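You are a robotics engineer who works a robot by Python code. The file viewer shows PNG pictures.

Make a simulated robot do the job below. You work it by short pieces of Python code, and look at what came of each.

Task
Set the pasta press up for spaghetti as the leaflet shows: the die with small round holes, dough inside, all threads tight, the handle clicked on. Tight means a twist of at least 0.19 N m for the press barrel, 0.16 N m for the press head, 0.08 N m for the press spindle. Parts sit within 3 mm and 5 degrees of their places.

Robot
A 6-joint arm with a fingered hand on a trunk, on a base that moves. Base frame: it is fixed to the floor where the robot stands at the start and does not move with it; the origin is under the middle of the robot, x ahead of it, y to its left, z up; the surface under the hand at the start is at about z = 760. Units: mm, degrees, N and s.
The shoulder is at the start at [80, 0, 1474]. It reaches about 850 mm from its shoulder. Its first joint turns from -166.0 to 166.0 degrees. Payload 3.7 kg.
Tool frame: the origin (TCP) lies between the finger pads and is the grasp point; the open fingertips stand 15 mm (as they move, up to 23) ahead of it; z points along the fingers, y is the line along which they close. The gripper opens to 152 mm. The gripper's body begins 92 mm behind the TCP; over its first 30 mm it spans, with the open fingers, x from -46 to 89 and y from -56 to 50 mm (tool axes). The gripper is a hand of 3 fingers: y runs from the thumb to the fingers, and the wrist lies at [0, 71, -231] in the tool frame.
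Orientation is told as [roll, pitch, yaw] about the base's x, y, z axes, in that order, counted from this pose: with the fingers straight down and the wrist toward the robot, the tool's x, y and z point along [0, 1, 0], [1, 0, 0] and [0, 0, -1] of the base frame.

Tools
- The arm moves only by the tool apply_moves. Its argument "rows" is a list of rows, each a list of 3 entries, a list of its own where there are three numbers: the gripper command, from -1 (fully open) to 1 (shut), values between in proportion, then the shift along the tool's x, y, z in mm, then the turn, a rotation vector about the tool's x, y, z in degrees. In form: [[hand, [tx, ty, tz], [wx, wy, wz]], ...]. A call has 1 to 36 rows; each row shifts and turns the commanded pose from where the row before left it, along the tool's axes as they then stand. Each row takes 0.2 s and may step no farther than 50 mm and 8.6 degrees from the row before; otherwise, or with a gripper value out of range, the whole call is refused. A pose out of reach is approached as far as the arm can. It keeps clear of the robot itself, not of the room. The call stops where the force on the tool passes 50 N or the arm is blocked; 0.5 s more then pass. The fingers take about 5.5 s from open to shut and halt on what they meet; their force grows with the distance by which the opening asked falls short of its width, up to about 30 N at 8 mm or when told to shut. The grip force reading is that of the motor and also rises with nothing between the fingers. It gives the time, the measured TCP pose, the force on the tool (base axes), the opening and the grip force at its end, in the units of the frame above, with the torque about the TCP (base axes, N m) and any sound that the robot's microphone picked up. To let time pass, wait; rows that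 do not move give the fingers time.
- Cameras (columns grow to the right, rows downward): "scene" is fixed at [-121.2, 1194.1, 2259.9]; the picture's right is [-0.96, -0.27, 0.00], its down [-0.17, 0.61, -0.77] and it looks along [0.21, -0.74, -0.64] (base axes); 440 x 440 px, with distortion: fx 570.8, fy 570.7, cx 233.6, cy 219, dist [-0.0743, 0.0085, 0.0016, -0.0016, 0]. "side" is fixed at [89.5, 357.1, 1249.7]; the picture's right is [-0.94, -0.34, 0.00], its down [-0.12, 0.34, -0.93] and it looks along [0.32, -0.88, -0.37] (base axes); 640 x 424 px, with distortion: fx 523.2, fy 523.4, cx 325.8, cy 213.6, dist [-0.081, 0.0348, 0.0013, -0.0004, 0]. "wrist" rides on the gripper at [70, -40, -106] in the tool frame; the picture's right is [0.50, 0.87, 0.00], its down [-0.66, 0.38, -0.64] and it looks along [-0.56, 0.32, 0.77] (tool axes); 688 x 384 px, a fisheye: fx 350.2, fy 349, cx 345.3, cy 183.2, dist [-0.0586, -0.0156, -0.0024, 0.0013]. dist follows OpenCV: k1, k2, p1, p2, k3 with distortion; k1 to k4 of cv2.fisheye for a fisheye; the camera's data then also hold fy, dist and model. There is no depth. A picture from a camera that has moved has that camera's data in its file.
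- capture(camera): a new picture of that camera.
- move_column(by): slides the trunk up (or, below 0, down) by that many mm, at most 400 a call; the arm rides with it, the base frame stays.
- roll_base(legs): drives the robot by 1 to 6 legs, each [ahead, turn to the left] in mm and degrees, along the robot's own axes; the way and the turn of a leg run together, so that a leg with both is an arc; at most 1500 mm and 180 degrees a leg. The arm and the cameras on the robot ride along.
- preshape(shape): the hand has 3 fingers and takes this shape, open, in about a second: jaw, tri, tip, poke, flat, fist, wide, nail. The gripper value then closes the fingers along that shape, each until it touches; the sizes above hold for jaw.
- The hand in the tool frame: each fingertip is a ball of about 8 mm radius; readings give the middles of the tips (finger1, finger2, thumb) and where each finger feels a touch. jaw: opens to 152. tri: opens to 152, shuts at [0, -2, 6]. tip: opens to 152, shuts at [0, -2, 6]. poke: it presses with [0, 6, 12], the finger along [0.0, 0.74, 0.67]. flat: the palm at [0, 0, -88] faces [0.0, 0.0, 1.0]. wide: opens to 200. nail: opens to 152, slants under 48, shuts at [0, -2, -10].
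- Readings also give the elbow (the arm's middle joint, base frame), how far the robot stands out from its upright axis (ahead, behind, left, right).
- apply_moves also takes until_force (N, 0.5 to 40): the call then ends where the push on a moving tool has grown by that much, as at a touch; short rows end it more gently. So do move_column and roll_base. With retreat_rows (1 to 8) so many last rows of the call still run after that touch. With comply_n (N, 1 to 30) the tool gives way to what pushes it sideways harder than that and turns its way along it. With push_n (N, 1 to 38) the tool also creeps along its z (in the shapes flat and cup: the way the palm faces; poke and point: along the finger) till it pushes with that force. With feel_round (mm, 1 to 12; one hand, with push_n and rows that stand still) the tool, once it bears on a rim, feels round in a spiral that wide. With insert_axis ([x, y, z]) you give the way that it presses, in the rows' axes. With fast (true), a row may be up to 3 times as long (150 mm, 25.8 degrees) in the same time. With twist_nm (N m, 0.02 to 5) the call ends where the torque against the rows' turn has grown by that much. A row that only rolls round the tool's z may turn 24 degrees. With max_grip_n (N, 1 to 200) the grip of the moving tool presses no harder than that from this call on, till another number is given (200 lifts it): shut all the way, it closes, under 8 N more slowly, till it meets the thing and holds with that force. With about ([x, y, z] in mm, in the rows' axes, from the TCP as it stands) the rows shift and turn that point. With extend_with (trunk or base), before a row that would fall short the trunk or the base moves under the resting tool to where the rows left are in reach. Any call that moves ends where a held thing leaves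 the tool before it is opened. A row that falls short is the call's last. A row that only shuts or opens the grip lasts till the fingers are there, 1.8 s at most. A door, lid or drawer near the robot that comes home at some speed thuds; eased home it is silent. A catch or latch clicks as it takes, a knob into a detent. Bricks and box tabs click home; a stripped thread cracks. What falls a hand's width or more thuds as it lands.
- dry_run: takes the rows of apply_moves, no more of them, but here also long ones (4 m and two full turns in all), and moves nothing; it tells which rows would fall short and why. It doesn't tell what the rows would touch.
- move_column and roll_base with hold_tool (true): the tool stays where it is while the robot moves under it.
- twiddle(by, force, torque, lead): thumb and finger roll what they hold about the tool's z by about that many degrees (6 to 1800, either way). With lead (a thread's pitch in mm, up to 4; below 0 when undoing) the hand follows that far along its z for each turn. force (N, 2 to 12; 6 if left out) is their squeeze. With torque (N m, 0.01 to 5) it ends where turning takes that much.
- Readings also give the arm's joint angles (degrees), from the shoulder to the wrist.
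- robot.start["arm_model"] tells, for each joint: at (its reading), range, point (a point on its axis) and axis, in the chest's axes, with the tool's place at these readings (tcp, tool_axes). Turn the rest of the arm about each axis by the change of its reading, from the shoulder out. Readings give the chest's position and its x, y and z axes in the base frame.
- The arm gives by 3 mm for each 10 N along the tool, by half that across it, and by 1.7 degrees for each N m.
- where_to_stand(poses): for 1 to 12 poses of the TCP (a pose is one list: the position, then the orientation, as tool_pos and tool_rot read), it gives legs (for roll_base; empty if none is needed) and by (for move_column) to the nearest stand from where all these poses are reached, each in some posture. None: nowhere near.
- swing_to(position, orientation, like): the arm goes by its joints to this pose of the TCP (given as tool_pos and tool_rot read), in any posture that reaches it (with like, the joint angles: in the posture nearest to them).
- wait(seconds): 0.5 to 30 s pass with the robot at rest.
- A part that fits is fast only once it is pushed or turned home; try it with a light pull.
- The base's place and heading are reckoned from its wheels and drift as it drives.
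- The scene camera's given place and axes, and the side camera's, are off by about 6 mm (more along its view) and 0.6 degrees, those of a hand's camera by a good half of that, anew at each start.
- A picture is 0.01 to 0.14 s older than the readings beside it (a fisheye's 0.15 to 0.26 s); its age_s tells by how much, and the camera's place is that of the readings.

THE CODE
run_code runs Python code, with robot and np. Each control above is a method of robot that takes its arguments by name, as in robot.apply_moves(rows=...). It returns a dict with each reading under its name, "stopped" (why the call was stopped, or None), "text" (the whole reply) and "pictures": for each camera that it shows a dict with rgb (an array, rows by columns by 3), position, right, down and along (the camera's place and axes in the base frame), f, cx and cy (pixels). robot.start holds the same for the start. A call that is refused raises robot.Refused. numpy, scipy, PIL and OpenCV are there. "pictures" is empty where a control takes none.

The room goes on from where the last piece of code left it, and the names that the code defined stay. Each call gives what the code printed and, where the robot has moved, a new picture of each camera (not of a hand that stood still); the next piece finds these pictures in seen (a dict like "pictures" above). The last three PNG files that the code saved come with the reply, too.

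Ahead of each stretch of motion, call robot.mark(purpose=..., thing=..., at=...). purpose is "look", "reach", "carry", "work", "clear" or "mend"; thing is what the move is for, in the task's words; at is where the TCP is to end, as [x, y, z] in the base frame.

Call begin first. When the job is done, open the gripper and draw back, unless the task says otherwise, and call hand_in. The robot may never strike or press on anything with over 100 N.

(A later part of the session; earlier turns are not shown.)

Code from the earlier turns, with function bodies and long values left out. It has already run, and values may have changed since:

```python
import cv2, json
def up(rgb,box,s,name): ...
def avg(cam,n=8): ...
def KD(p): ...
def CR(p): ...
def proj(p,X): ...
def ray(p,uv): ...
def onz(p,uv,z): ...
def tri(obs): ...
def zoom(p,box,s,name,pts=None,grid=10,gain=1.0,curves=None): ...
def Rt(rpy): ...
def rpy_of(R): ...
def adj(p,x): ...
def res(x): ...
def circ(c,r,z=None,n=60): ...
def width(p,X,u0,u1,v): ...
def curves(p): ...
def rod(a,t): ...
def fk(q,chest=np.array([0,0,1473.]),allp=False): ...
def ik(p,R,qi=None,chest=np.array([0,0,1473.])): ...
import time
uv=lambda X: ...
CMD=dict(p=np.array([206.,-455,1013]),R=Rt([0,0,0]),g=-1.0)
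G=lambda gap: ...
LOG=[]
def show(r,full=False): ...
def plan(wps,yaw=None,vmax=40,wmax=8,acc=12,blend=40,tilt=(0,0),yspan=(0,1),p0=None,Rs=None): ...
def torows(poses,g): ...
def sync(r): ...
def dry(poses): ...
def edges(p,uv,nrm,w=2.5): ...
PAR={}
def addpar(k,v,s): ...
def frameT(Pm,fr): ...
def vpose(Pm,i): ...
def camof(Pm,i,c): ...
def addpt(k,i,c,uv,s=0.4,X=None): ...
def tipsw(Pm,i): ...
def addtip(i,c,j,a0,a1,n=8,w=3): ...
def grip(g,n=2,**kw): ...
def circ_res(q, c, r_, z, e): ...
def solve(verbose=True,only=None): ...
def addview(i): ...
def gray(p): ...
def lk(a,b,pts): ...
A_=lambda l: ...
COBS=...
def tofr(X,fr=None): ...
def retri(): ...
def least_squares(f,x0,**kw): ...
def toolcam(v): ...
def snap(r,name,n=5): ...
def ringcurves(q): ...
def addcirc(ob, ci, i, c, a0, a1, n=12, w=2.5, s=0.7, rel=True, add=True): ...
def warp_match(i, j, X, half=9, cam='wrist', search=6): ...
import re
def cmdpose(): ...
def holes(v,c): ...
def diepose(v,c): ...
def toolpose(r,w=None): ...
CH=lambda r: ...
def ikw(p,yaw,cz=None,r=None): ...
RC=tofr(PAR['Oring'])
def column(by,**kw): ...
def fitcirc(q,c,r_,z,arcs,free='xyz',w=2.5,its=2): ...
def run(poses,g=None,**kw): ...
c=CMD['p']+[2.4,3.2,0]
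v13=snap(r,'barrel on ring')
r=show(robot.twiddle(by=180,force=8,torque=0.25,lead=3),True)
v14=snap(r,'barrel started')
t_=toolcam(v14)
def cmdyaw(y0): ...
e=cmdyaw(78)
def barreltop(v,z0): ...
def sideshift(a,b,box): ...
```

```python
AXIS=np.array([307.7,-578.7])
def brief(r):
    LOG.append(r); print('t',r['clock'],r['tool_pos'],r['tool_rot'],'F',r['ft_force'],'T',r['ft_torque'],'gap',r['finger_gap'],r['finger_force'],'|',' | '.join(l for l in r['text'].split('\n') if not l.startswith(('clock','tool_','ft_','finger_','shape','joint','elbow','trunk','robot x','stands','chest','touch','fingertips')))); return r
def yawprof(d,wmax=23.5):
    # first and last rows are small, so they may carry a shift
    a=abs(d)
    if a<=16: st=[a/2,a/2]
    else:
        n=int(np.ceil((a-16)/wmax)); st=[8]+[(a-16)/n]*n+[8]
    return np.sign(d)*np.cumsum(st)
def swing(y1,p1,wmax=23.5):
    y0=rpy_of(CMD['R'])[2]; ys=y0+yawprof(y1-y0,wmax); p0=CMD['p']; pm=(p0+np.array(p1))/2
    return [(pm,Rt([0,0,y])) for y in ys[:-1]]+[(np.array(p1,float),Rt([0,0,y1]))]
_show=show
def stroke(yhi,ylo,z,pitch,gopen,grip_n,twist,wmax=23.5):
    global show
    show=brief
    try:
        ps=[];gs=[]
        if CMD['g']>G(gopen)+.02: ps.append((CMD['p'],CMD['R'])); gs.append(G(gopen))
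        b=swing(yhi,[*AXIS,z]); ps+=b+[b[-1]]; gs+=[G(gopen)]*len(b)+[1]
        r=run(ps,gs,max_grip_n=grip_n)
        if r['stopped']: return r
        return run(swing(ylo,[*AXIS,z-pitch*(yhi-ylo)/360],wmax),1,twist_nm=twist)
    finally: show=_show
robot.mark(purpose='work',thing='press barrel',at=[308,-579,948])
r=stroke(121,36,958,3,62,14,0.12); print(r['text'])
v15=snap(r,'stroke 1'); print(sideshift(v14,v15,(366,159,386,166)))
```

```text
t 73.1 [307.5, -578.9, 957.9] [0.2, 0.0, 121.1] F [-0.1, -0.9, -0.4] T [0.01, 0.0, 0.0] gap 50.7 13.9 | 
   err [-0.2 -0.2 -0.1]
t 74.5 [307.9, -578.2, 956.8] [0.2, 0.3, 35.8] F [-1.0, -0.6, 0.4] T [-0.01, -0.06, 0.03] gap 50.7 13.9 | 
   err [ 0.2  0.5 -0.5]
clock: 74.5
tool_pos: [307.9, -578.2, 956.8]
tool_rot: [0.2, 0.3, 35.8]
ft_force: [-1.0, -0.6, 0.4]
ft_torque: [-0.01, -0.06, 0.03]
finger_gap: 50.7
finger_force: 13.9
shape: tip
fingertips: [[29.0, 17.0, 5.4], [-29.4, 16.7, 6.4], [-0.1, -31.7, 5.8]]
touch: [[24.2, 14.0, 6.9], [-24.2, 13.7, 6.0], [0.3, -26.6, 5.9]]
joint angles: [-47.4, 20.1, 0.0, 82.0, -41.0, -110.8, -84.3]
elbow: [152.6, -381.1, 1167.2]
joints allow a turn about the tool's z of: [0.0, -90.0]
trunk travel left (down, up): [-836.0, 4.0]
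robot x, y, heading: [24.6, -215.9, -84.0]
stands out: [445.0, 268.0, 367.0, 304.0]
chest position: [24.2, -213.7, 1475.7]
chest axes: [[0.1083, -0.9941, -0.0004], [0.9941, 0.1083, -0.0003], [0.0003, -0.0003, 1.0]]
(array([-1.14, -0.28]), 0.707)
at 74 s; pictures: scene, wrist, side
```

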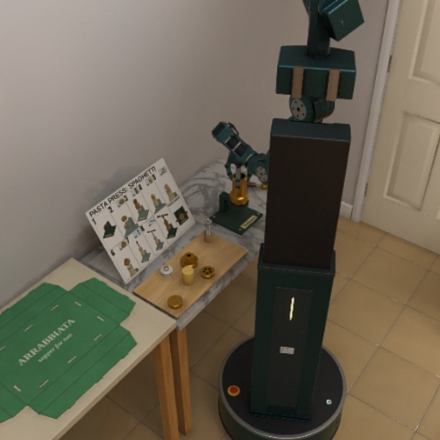

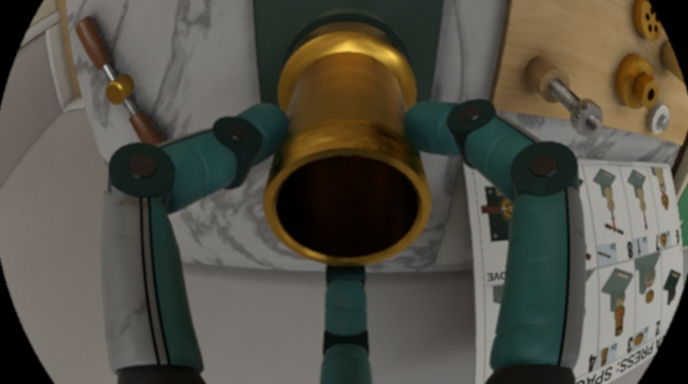

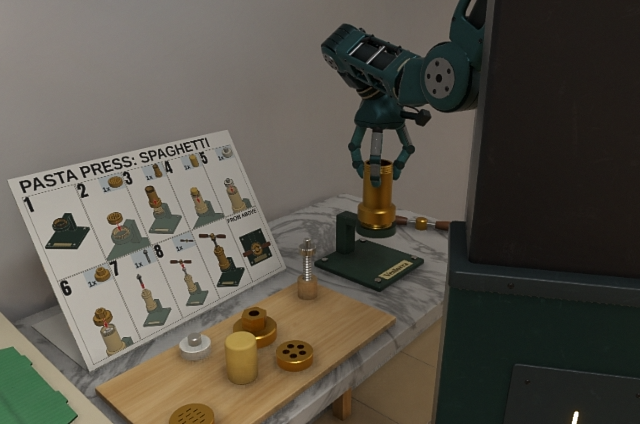

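```python
def topz(v,rad=27.42,z0=20):
    t_=toolcam(v); best=min([fitcirc(t_,(0,0),rad,z0+dz,[(80,280)],'xyz',4) for dz in(-2,0,2)],key=lambda a:a[3])
    c=best[0]; far=-(c[0]*.866+c[1]*.5)   # offset away from the camera reads as height
    return round(best[2]+far*(102-best[2])/81,2),best
prev=v15; print(topz(v15))
for k in range(4):
    r=stroke(121,36,CMD['p'][2],3,62,14,0.12)
    v=snap(r,'barrel stroke',3); print('   side',sideshift(v15,v,(359,199,394,214)),'top',topz(v)[0])
    if r['stopped']: break
zoom(v['side'],(335,135,420,245),9,'c.png',gain=1.6)
```

```text
(np.float64(22.83), (array([-0.68, -0.97]), 27.42, np.float64(21.77), np.float64(0.57)))
t 78.0 [308.1, -579.4, 957.7] [0.1, -0.1, 121.0] F [0.9, -0.7, -0.6] T [0.02, -0.01, 0.01] gap 50.3 14.1 | 
   err [ 0.4 -0.7  0.4]
t 79.4 [306.0, -578.6, 957.5] [-0.3, 0.1, 35.8] F [-1.1, 0.3, -0.4] T [0.02, -0.02, 0.06] gap 50.3 14.4 | 
   err [-1.7  0.1  0.9]
   side (array([0.06, 0.3 ]), 0.994) top 22.69
t 82.9 [308.2, -580.2, 956.8] [0.3, 0.2, 121.0] F [0.4, -1.0, -0.1] T [0.02, 0.02, 0.03] gap 50.0 14.2 | 
   err [ 0.5 -1.5  0.2]
t 84.4 [306.4, -580.1, 955.7] [-0.1, 0.3, 35.7] F [-2.9, -0.3, 0.1] T [0.02, 0.01, 0.06] gap 49.7 13.6 | 
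   err [-1.3 -1.4 -0.2]
   side (array([0.04, 0.63]), 0.991) top 22.97
t 88.6 [307.4, -579.7, 956.2] [0.0, 0.2, 121.1] F [1.0, -1.0, 1.8] T [-0.03, -0.02, 0.03] gap 50.2 14.4 | 
   err [-0.3 -1.   0.3]
t 90.0 [307.2, -579.3, 955.1] [-0.3, 0.2, 36.0] F [-1.9, -1.8, 2.2] T [0.0, 0.03, 0.04] gap 50.7 13.7 | 
   err [-0.5 -0.6 -0.1]
   side (array([0.07, 0.89]), 0.992) top 22.24
t 93.7 [307.1, -579.5, 954.6] [0.3, -0.1, 121.0] F [1.5, 0.1, -0.9] T [0.0, 0.02, 0.01] gap 50.3 13.9 | 
   err [-0.6 -0.8 -0.6]
t 95.1 [307.9, -578.9, 953.6] [-0.1, 0.4, 36.0] F [-1.8, -0.5, -0.2] T [0.04, 0.05, 0.04] gap 50.4 14.2 | 
   err [ 0.2 -0.2 -0.9]
   side (array([0.03, 1.29]), 0.986) top 23.26
at 95 s; pictures: scene, wrist, side, c.png
```

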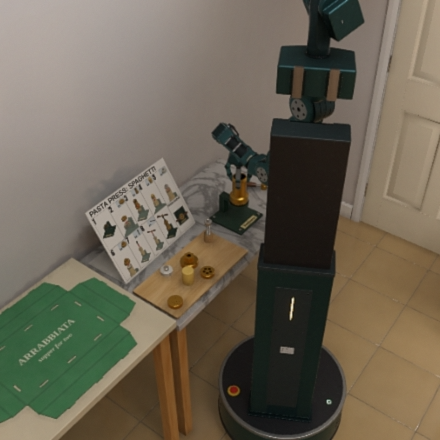

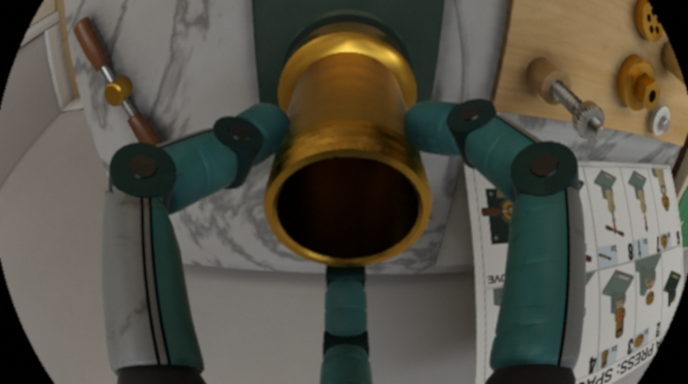

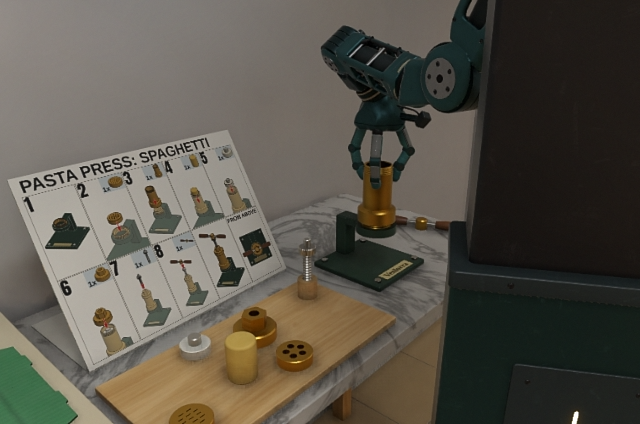

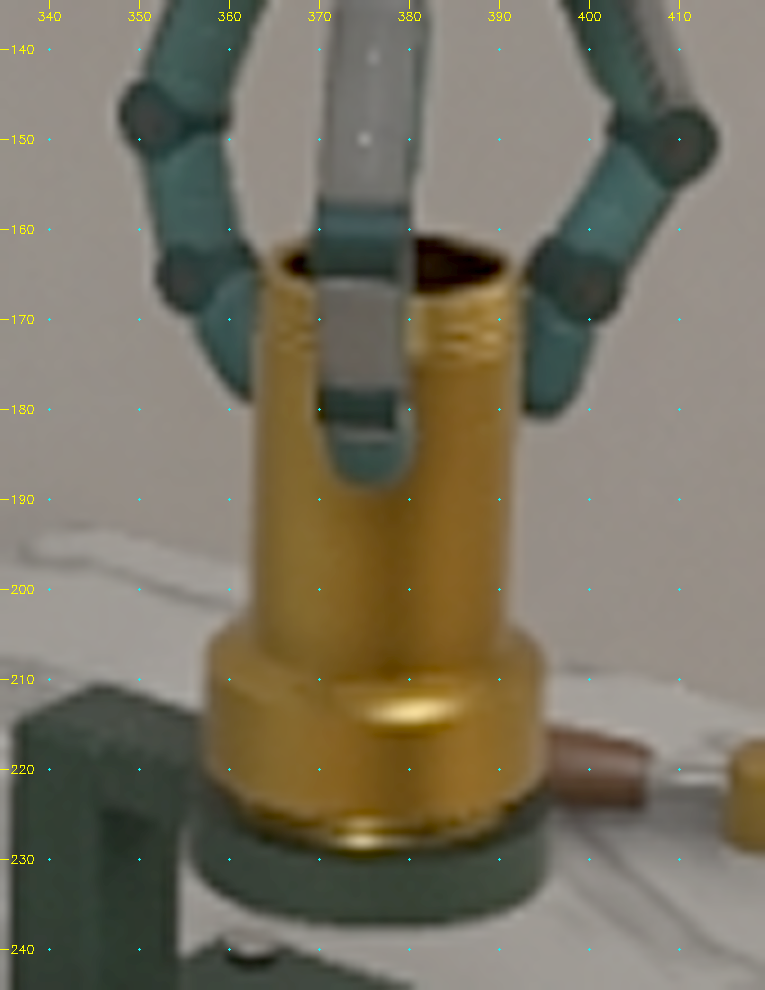

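```python
last=1.29
for k in range(8):
    r=stroke(121,36,CMD['p'][2],3,61,14,0.12)
    v=snap(r,'barrel stroke',3); s=sideshift(v15,v,(359,199,394,214)); print('   side',s,'top',topz(v)[0])
    if r['stopped'] or s[0][1]-last<.15 or r['ft_torque'][2]>.1: break
    last=s[0][1]
zoom(v['side'],(335,135,420,245),9,'c.png',gain=1.6)
```

```text
t 98.4 [308.8, -579.4, 953.8] [0.0, 0.0, 120.9] F [-0.4, -0.5, 0.2] T [0.01, -0.02, -0.02] gap 50.4 13.4 | 
   err [ 1.1 -0.7 -0.7]
t 99.9 [306.8, -580.0, 953.6] [0.0, 0.0, 35.8] F [-0.8, 0.1, -0.1] T [0.06, -0.04, 0.05] gap 50.5 13.8 | 
   err [-0.9 -1.3 -0.1]
   side (array([-0.06,  1.55]), 0.984) top 23.02
t 103.4 [308.8, -578.9, 952.2] [0.2, 0.0, 121.3] F [1.0, -1.0, -0.3] T [0.0, 0.04, 0.01] gap 50.0 13.8 | 
   err [ 1.1 -0.2 -1.5]
t 104.9 [306.2, -580.5, 951.0] [0.1, 0.0, 35.9] F [-2.2, -0.8, -0.6] T [-0.02, 0.02, 0.05] gap 50.4 13.9 | 
   err [-1.5 -1.8 -2. ]
   side (array([-0.03,  1.88]), 0.984) top 20.73
t 108.5 [308.8, -579.9, 951.8] [0.3, -0.1, 121.1] F [0.4, -0.6, -0.1] T [-0.01, -0.05, 0.02] gap 50.6 14.0 | 
   err [ 1.1 -1.2 -1.2]
t 110.0 [308.5, -578.8, 951.3] [0.2, 0.1, 35.9] F [-0.1, -1.4, 0.7] T [-0.01, 0.01, 0.04] gap 51.0 13.9 | 
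   err [ 0.8 -0.1 -1. ]
   side (array([-0.15,  2.37]), 0.983) top 22.12
t 114.1 [309.5, -579.7, 952.0] [0.1, -0.1, 121.3] F [0.3, -0.7, 0.5] T [-0.04, 0.02, -0.01] gap 51.2 14.3 | 
   err [ 1.8 -1.  -0.3]
t 115.6 [306.9, -579.7, 950.4] [0.0, 0.4, 36.0] F [-2.9, -1.4, -0.2] T [0.05, -0.03, -0.02] gap 51.2 14.8 | 
   err [-0.8 -1.  -1.2]
   side (array([-0.06,  2.51]), 0.98) top 22.91
at 116 s; pictures: scene, wrist, side, c.png
```

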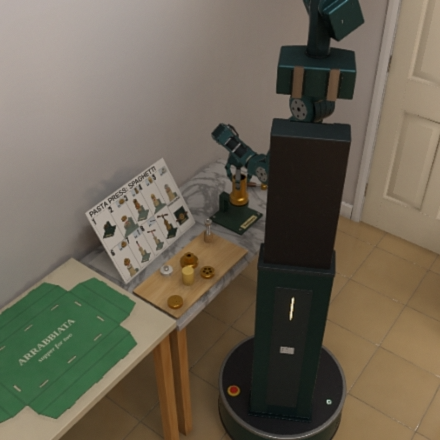

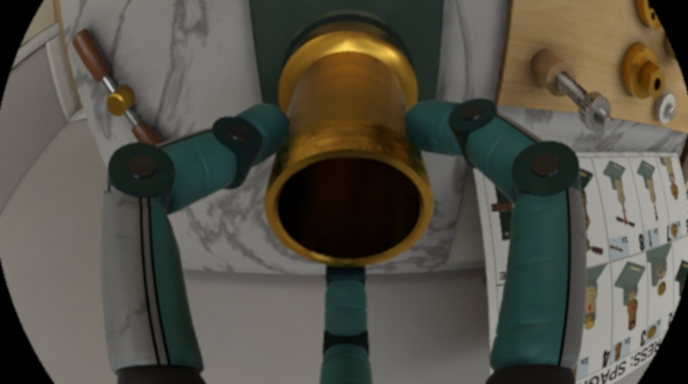

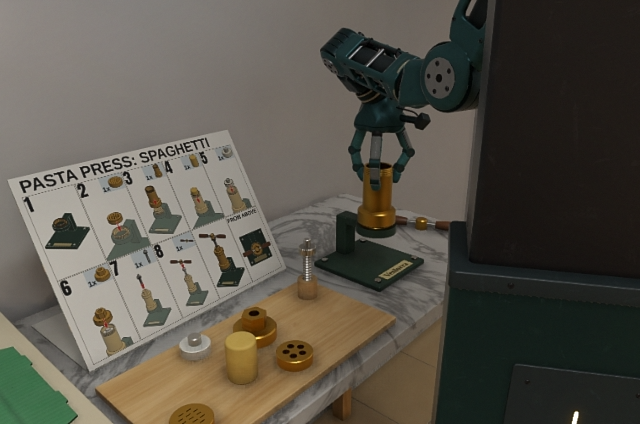

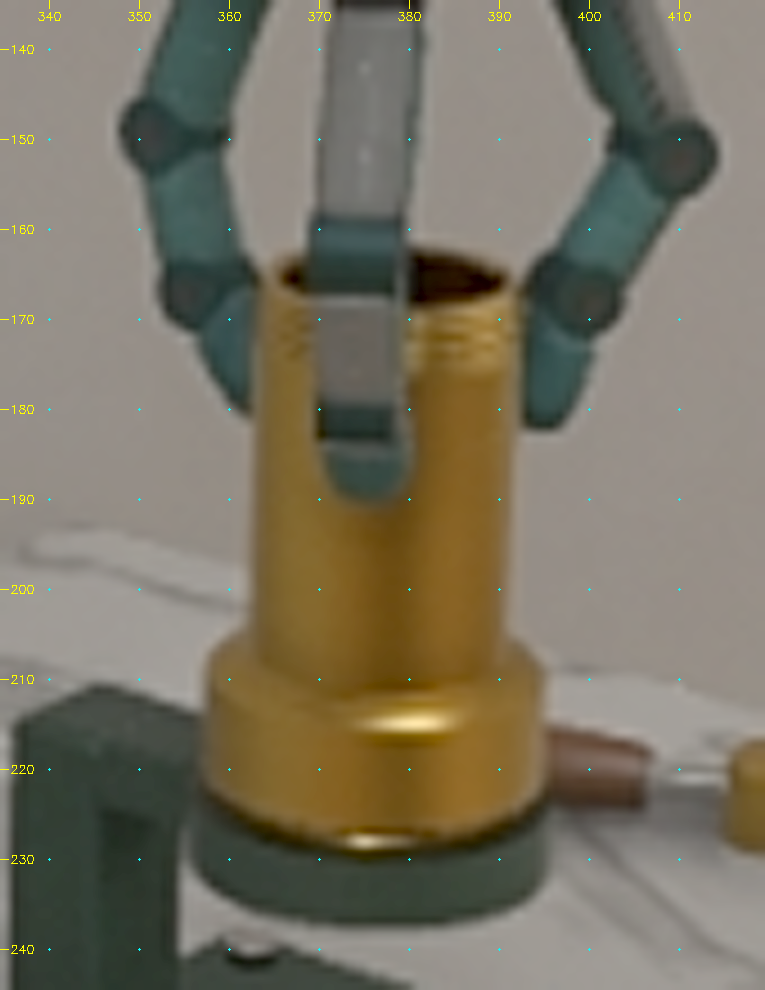

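```python
for k in range(5):
    r=stroke(121,36,CMD['p'][2],3,61,18,0.12,wmax=14)
    v=snap(r,'barrel stroke',3); s=sideshift(v15,v,(359,199,394,214)); print('   side',s,'top',topz(v)[0])
    if r['stopped'] or r['ft_torque'][2]>.1: break
zoom(v['side'],(335,135,420,245),9,'c.png',gain=1.6)
```

```text
t 119.1 [305.8, -577.6, 951.5] [-0.2, 0.1, 121.0] F [-0.3, -0.2, -0.1] T [-0.03, -0.01, 0.01] gap 51.3 17.7 | 
   err [-1.9  1.1 -0.1]
t 120.9 [307.8, -579.1, 951.3] [0.3, 0.2, 35.9] F [0.2, -0.3, -0.2] T [-0.05, -0.02, 0.05] gap 51.3 17.9 | 
   err [ 0.1 -0.4  0.4]
   side (array([-0.24,  3.07]), 0.976) top 22.1
t 124.5 [308.7, -578.8, 949.9] [0.0, 0.0, 121.1] F [-0.1, -1.7, -0.2] T [0.01, 0.01, -0.06] gap 51.2 18.1 | 
   err [ 1.  -0.1 -1. ]
t 125.9 [308.2, -580.0, 949.0] [-0.2, 0.1, 82.4] F [1.3, -0.5, 0.6] T [0.02, 0.07, -0.3] gap 51.3 17.7 | stopped in row 5: the torque grew by the amount asked; the commanded pose is now the measured one
   cmd now [ 308.3 -579.8  949.6]
   side (array([-0.4 ,  3.33]), 0.949) top 22.61
at 126 s; pictures: scene, wrist, side, c.png
```

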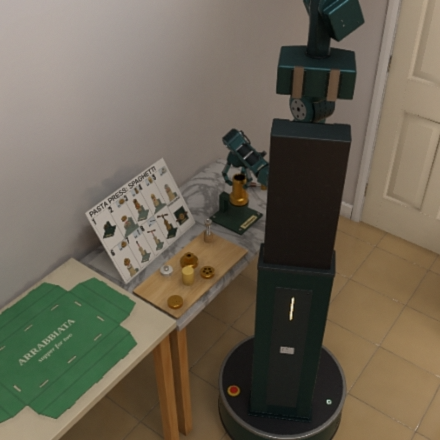

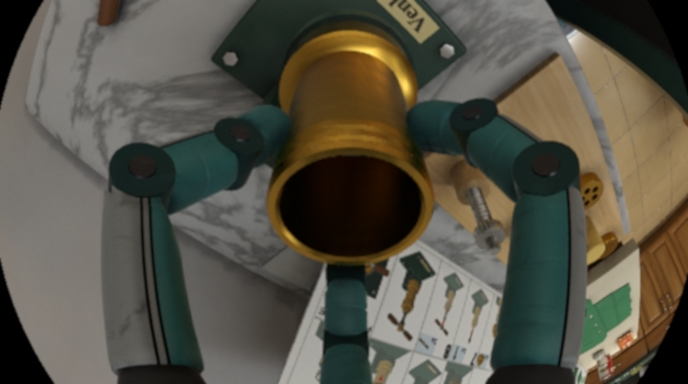

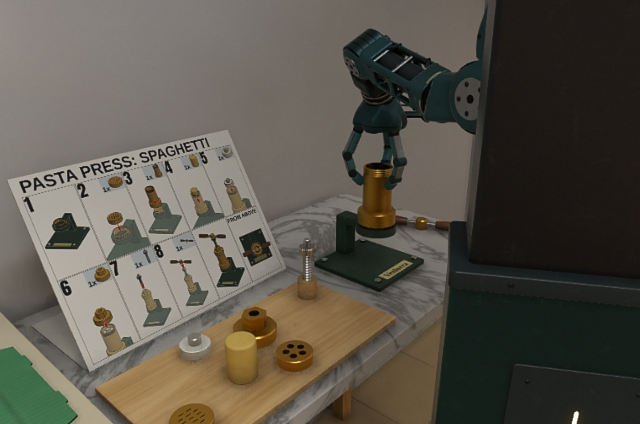

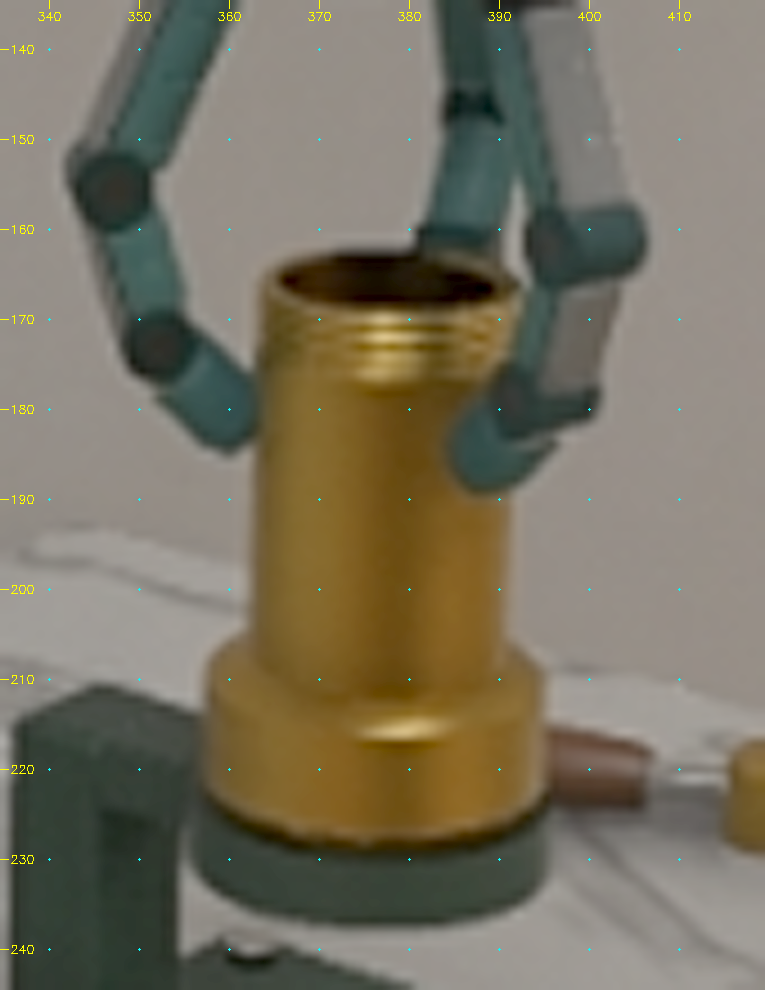

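```python
def nudge(d,n=2,**kw):
    global show
    show=brief
    try:
        y=rpy_of(CMD['R'])[2]; return run([(CMD['p'],Rt([0,0,y-d*(k+1)/n])) for k in range(n)],1,**kw)
    finally: show=_show
for k in range(8):
    r=nudge(2.0)
    if r['ft_torque'][2]>=.26: break
```

```text
t 126.8 [308.2, -580.1, 949.0] [-0.1, 0.0, 81.2] F [-1.0, 0.1, -0.2] T [0.0, 0.02, 0.03] gap 51.3 17.8 | 
   err [-0.1 -0.3 -0.6]
t 128.5 [308.1, -580.1, 949.0] [0.0, 0.0, 79.2] F [-1.4, -0.8, 1.1] T [0.02, 0.03, 0.28] gap 51.3 18.1 | 
   err [-0.2 -0.3 -0.6]
at 128 s; pictures: scene, wrist, side
```

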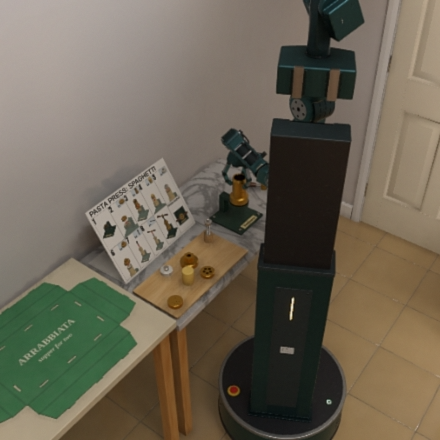

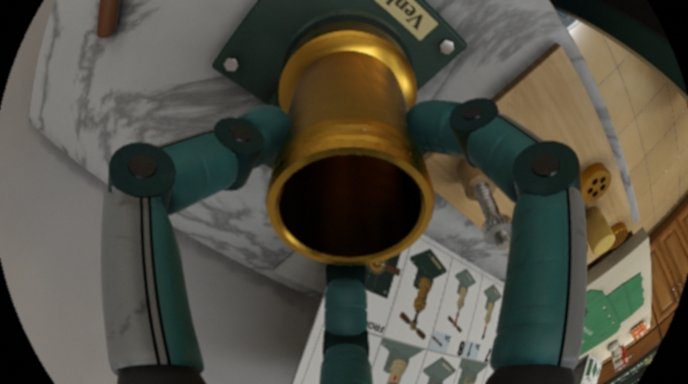

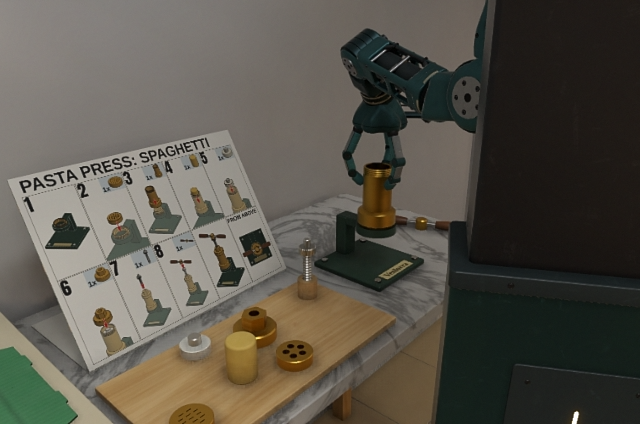

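```python
robot.mark(purpose='clear',thing='press barrel',at=[308,-579,1005])
r=grip(G(66),1)
vb=snap(r,'barrel tight',4); print(topz(vb),vpose(PAR,vb['i'])[0])
D=tofr(PAR['Xdough']); PI=tofr(PAR['Xpiston']); HD=tofr(PAR['Xhead']); print(D,PI,HD)
robot.mark(purpose='reach',thing='dough',at=[D[0],D[1],830])
ps=plan([(*AXIS,1020),(D[0]-15,D[1]-70,985),(D[0],D[1],920),(D[0],D[1],875)],yaw=135,blend=[25,90,30],acc=8,yspan=(.05,.9)); dry(ps)
print(min(ikw(p,rpy_of(R)[2])[2] for p,R in ps),[p.round().tolist() for p,R in ps[:8]])
```

```text
clock: 129.6 | tool_pos: [308.3, -580.0, 948.9] | tool_rot: [0.1, 0.0, 78.7] | ft_force: [-0.2, -0.3, -0.2] | mean force: [-0.5, -0.37, 0.35] | ft_torque: [0.0, -0.02, 0.0] | finger_gap: 66.4 | finger_force: 0.0 | fingertips: [[35.6, 21.1, 5.2], [-34.5, 20.0, 5.9], [-0.1, -41.2, 6.0]] | joint angles: [-46.9, 11.1, 0.0, 93.7, -35.5, -85.8, -119.1] | joints allow a turn about the tool's z of: [50.0, -40.0] | robot x, y, heading: [24.6, -215.9, -84.0] | chest position: [23.8, -212.9, 1475.5]
   err [-0.  -0.2 -0.7]
(np.float64(22.4), (array([ 0.37, -1.49]), 27.42, np.float64(21.98), np.float64(0.8))) [ 318.66545156 -571.50165689  949.44166502]
[ 395.00293871 -172.62952871  830.13661126] [ 487.41849601 -198.83141081  797.93062755] [ 420.778667   -263.80003959  814.19999136]
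19 every row is in reach
fingertips at the last pose, as now bent (base frame): [[352.0, -183.0, 868.0], [403.0, -133.0, 868.0], [421.0, -201.0, 868.0]]
15.5 [[308.0, -580.0, 955.0], [308.0, -580.0, 968.0], [308.0, -579.0, 988.0], [309.0, -572.0, 1014.0], [316.0, -539.0, 1016.0], [324.0, -502.0, 1012.0], [332.0, -466.0, 1008.0], [340.0, -429.0, 1004.0]]
at 130 s; pictures: scene, wrist, side
```

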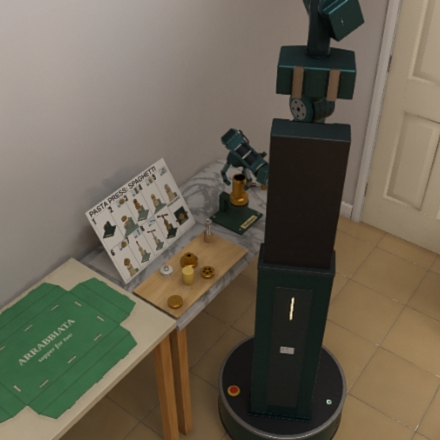

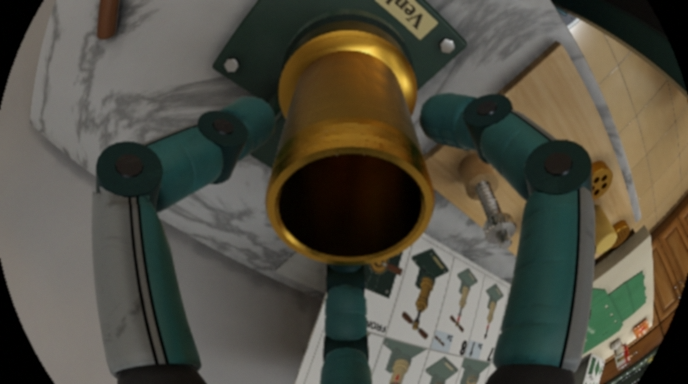

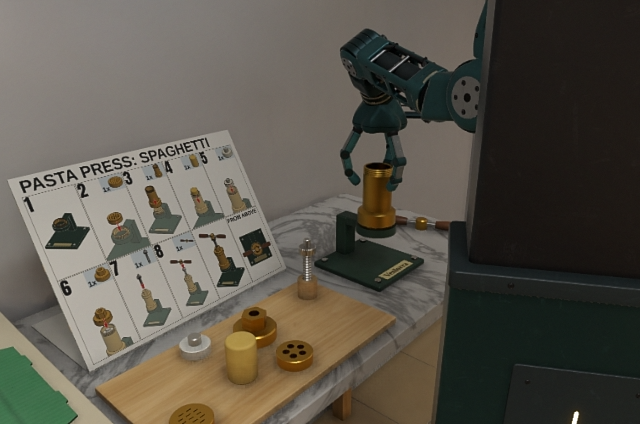

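```python
r=run(ps,G(60))
vd=snap(r,'over dough')
def obj(k,X): addpar('O'+k,X[:2],[30,30])
obj('dough',PAR['Xdough']); addpar('Cdtop',[20.5,829.5],[3,3]); obj('piston',PAR['Xpiston']); addpar('Cptop',[22.7,786.5],[3,3]); addpar('Cknob',[9.5,798],[3,3]); obj('head',PAR['Xhead']); addpar('Chole',[7.6,814.2],[2,3]); addpar('Chrim',[32.7,790],[3,3])
q=camof(PAR,vd['i'],'wrist')
cur=lambda q,l:[proj(q,circ(PAR['O'+a],*PAR['C'+b])) for a,b in l]
zoom(q,(0,0,460,260),3,'a.png',gain=1.4,curves=cur(q,[('dough','dtop'),('piston','ptop'),('piston','knob'),('head','hole'),('head','hrim')]),grid=20)
print(fitcirc(q,PAR['Odough'],20.5,829,[(80,280)],'xyr',4),vpose(PAR,vd['i'])[0])
```

```text
clock: 133.9 | tool_pos: [391.9, -170.1, 874.2] | tool_rot: [0.1, 0.2, 135.2] | ft_force: [-1.0, 0.6, 0.4] | ft_torque: [0.01, -0.03, -0.02] | finger_gap: 58.2 | finger_force: 0.0 | fingertips: [[32.9, 19.0, 5.5], [-32.6, 19.1, 6.0], [0.4, -38.2, 6.3]] | joint angles: [-113.0, 10.1, 0.0, 78.4, -39.3, -78.8, -101.5] | joints allow a turn about the tool's z of: [100.0, -50.0] | robot x, y, heading: [24.6, -215.9, -84.0] | chest position: [23.7, -212.7, 1475.5]
   err [-3.1  2.5 -0.8]
(array([ 397. , -160.6]), np.float64(21.46), 829, np.float64(0.75)) [ 393.86095156 -160.37777232  873.93078149]
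at 134 s; pictures: scene, wrist, side, a.png
```

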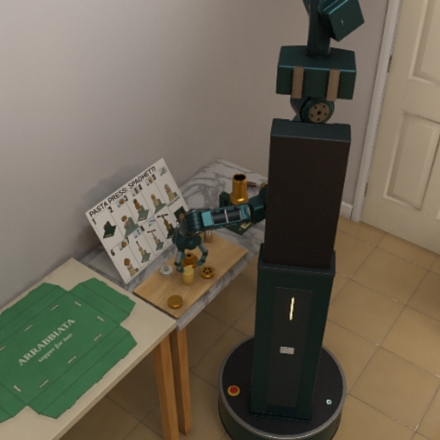

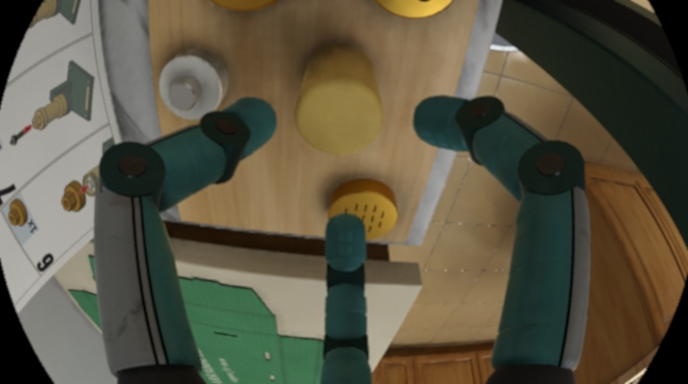

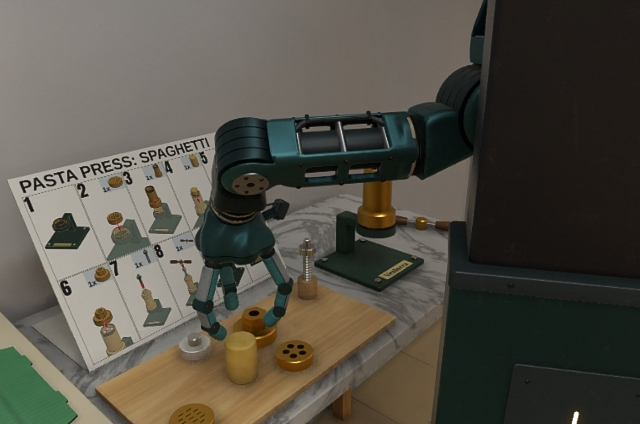

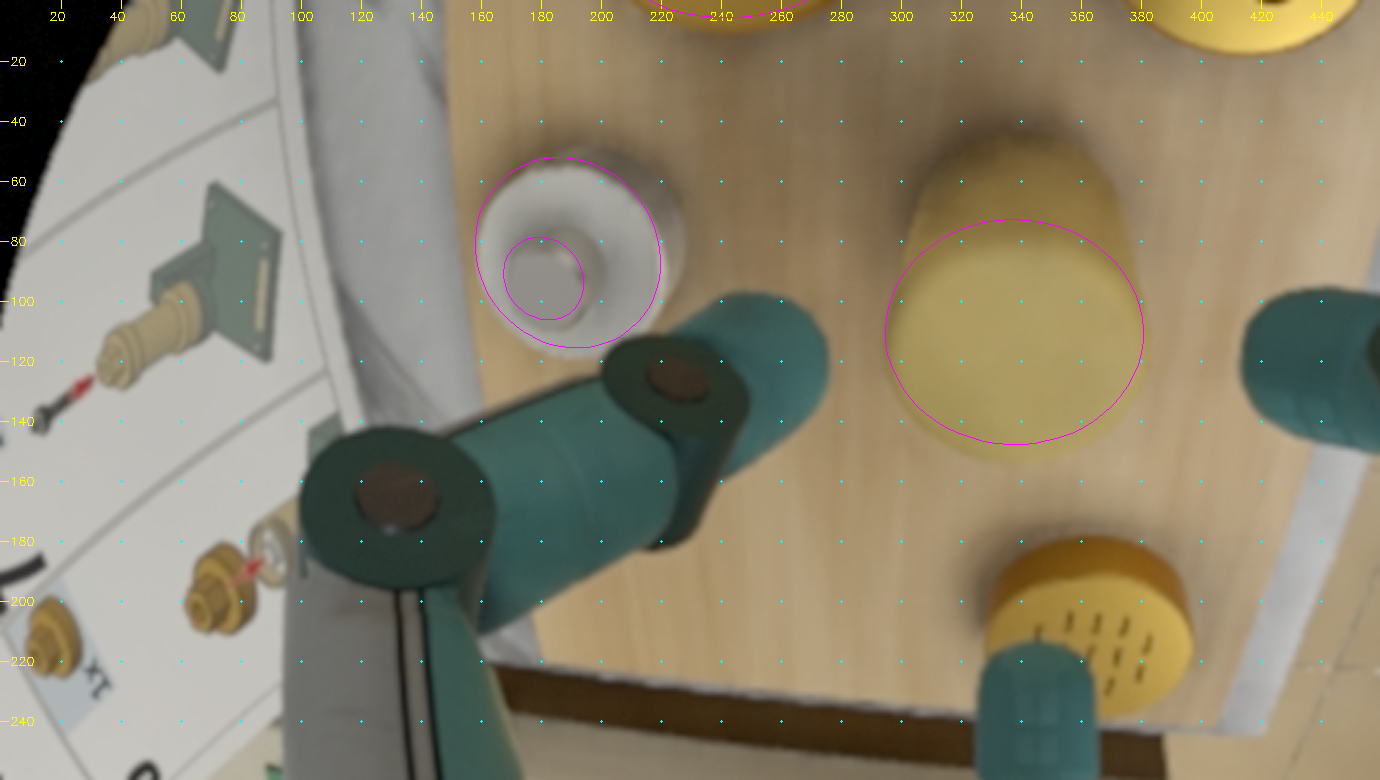

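```python
def resync(L=800):
    W=[np.array(json.loads(re.search(r'\[\[.*\]\]',robot.dry_run(rows=[[CMD['g'],d,[0,0,0]]])['text'].split('fingertips')[-1]).group(0))).mean(0) for d in ([L,0,0],[-L,0,0],[0,L,0],[0,-L,0])]
    x=(W[0]-W[1])/(2*L); y=(W[2]-W[3])/(2*L); assert abs(np.linalg.norm(x)-1)<.02 and abs(np.linalg.norm(y)-1)<.02,(x,y)
    CMD['R']=CR(dict(right=x,down=y,along=np.cross(x,y))).T; CMD['p']=cmdpose(); print('   commanded',CMD['p'].round(2),rpy_of(CMD['R']).round(2))
t=time.time()
try: resync()
except Exception as e: print(e); resync(80)
print(time.time()-t)
i=vd['i']; addview(i)
PAR['Odough']=np.array([397,-160.6]); PAR['Cdtop']=np.array([21.4,829.]); addcirc('dough','dtop',i,'wrist',80,280,w=2); addcirc('dough','dtop',0,'side',90,270,w=1.5); addcirc('dough','dtop',1,'wrist',90,270,w=3,s=1.2)
PAR['Opiston']+= [0,2]; addcirc('piston','ptop',i,'wrist',-200,0,w=3); addcirc('piston','ptop',0,'side',0,330,w=1.5); addcirc('piston','ptop',4,'wrist',-100,100,w=2)
solve(only=['Odough','Cdtop','Opiston','Cptop','v%d'%i])
q=camof(PAR,i,'wrist'); zoom(q,(140,30,400,170),5,'a.png',gain=1.4,curves=cur(q,[('dough','dtop'),('piston','ptop')]),grid=20,pts=np.vstack([c[4] for c in COBS if c[2]==i]))
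```

```text
commanded [ 392.46 -171.8   873.93] [-1.0000e-02  1.8000e-01  1.3533e+02]
1.3705391883850098
Odough [ 397.22 -162.07] +- [0.3 0.3]
Cdtop [ 21.2 830.5] +- [0.2 0.4]
Opiston [ 489.73 -186.82] +- [0.3 0.3]
Cptop [ 23.19 787.19] +- [0.2 0.3]
v27 [-0.01 -1.35 -0.28 -0.07 -0.03 -0.01] +- [0.3 0.4 0.4 0.1 0.1 0.1]
cost 75.7436210320583 449
at 134 s; pictures: scene, wrist, side, a.png
```

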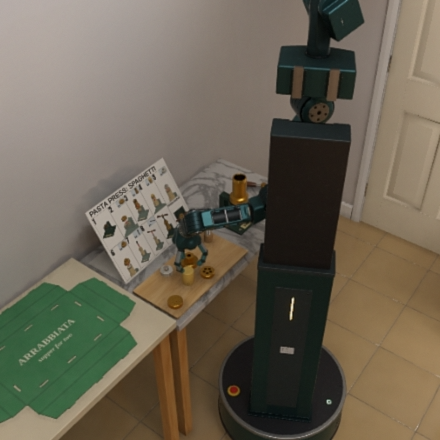

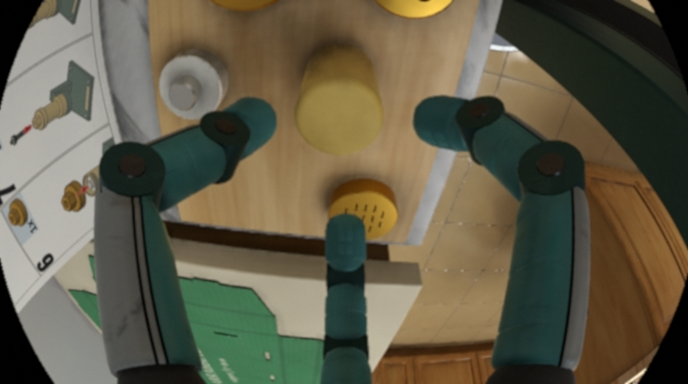

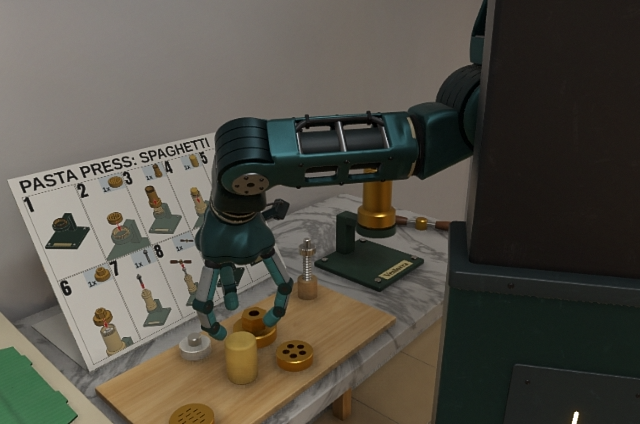

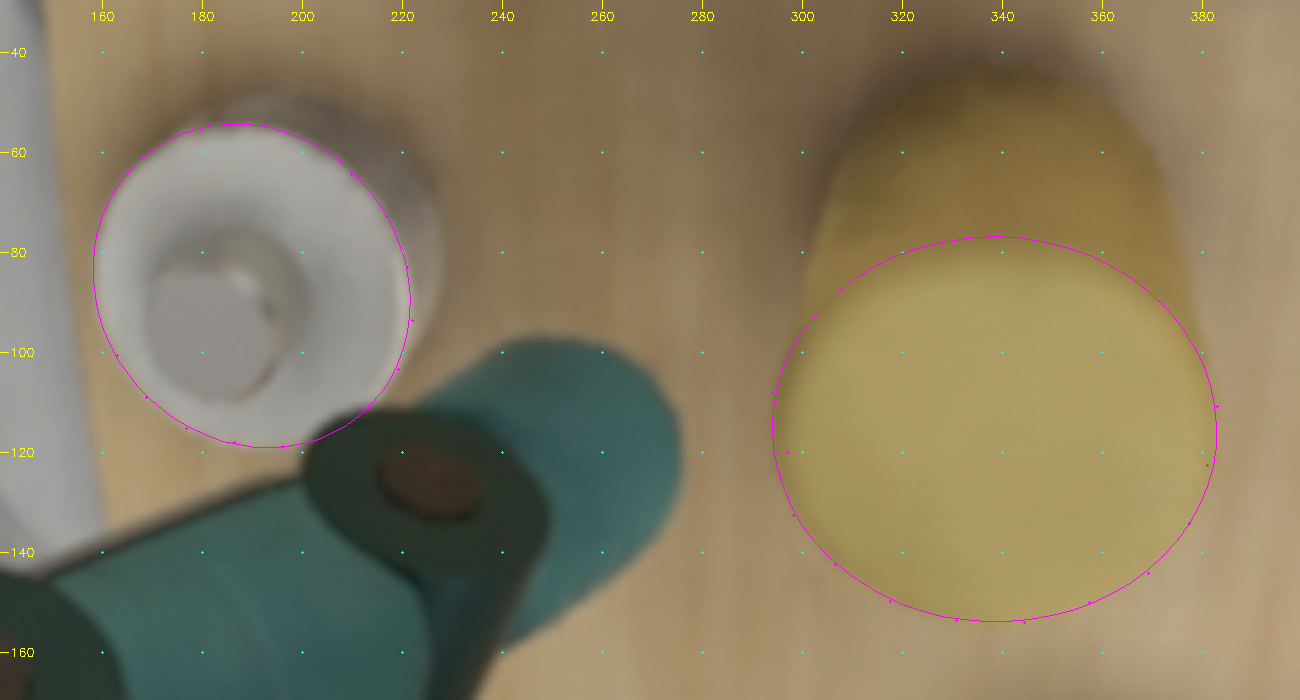

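```python
c=CMD['p']+[3.3,-.3,0]
ps=plan([(c[0],c[1],855),(c[0],c[1],829.5)],yaw=135,vmax=15,acc=5,blend=10)
r=run(ps+[ps[-1]]*2,[G(55)]*(len(ps)+1)+[1],max_grip_n=8)
vg=snap(r,'dough gripped',3)
print(fitcirc(toolcam(vg),(0,0),21.2,1,[(80,140),(220,280)],'xy',4))
```

```text
clock: 136.8 | tool_pos: [396.0, -172.0, 829.7] | tool_rot: [0.1, 0.2, 135.2] | ft_force: [-0.3, -0.1, 0.2] | mean force: [0.14, 0.04, -0.05] | ft_torque: [0.02, 0.01, -0.01] | finger_gap: 38.4 | finger_force: 8.1 | fingertips: [[22.8, 14.0, 5.8], [-22.7, 13.4, 6.4], [0.6, -28.1, 6.0]] | touch: [[17.0, 11.4, 5.6], [-17.6, 11.6, 5.7], [1.4, -21.7, 6.1]] | joint angles: [-112.6, 12.8, 0.0, 64.6, -41.2, -70.1, -94.4] | joints allow a turn about the tool's z of: [80.0, -60.0] | robot x, y, heading: [24.6, -215.9, -84.0] | chest position: [23.9, -212.8, 1475.5]
   err [0.2 0.1 0.2]
(array([-0.81,  0.1 ]), 21.2, 1, np.float64(0.4))
at 137 s; pictures: scene, wrist, side
```

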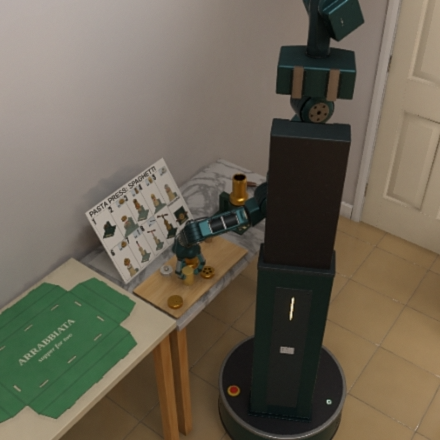

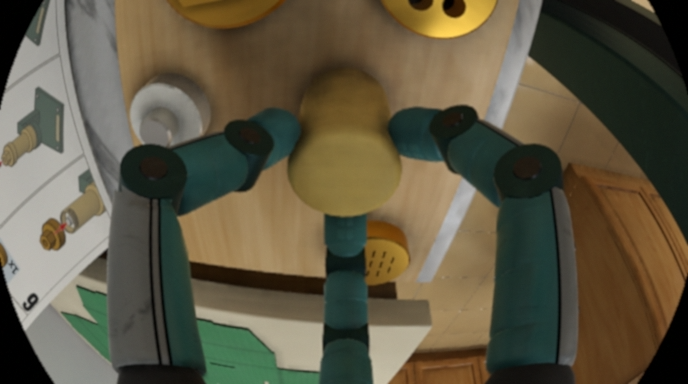

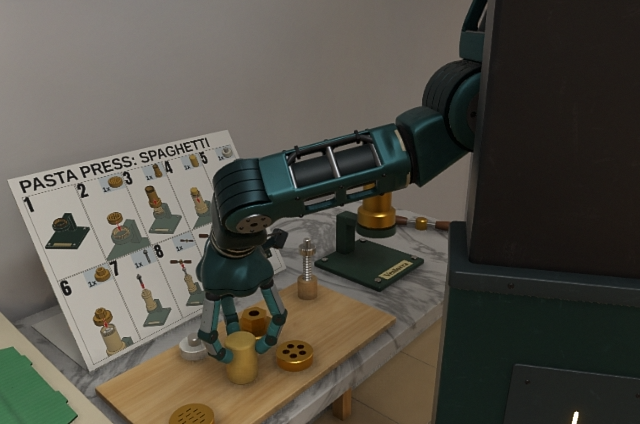

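```python
robot.mark(purpose='carry',thing='dough',at=[308,-579,989])
AXIS=np.array([307.8,-579.1])
ps=plan([(c[0],c[1],940),(AXIS[0]+15,AXIS[1]+70,1058),(*AXIS,1058),(*AXIS,1045)],yaw=100,vmax=35,acc=6,blend=[70,40,12],yspan=(.45,.97))
mg=[ikw(p,rpy_of(R)[2])[2] for p,R in ps]; print(len(ps),min(mg))
if min(mg)>3:
    r=run(ps)
    vo=snap(r,'dough over barrel')
    PAR['Cbtop']=np.array([27.42,971.7]); 
    q=camof(PAR,vo['i'],'wrist'); zoom(q,(260,20,430,230),6,'a.png',gain=1.5,curves=cur(q,[('ring','btop')]))
    zoom(vo['side'],(335,100,420,190),11,'c.png',gain=1.5)
    print(fitcirc(toolcam(vo),(0,0),21.2,1,[(80,140),(220,280)],'xy',4)); print(fitcirc(toolcam(vo),(0,0),21,-56,[(-70,70)],'xy',3),fitcirc(toolcam(vg),(0,0),21,-56,[(-70,70)],'xy',3))
```

```text
21 17.2
clock: 141.5 | tool_pos: [309.4, -580.8, 1047.3] | tool_rot: [-0.3, -0.1, 99.8] | ft_force: [0.6, 0.6, -0.2] | ft_torque: [0.0, 0.01, -0.02] | finger_gap: 38.4 | finger_force: 8.1 | fingertips: [[22.8, 14.0, 5.8], [-22.7, 13.4, 6.4], [0.6, -28.1, 6.0]] | touch: [[18.1, 11.2, 6.1], [-18.9, 10.8, 5.6], [1.1, -21.4, 5.4]] | joint angles: [-44.3, 12.8, 0.0, 113.3, -24.6, -93.3, -148.1] | joints allow a turn about the tool's z of: [40.0, -20.0] | robot x, y, heading: [24.6, -215.9, -84.0] | chest position: [23.9, -212.9, 1475.5]
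   err [ 1.6 -1.7  2.3]
(array([-0.95, -0.05]), 21.2, 1, np.float64(0.62))
(array([-0.35, -0.03]), 21, -56, np.float64(0.4)) (array([0.26, 1.32]), 21, -56, np.float64(1.11))
at 141 s; pictures: scene, wrist, side, a.png, c.png
```

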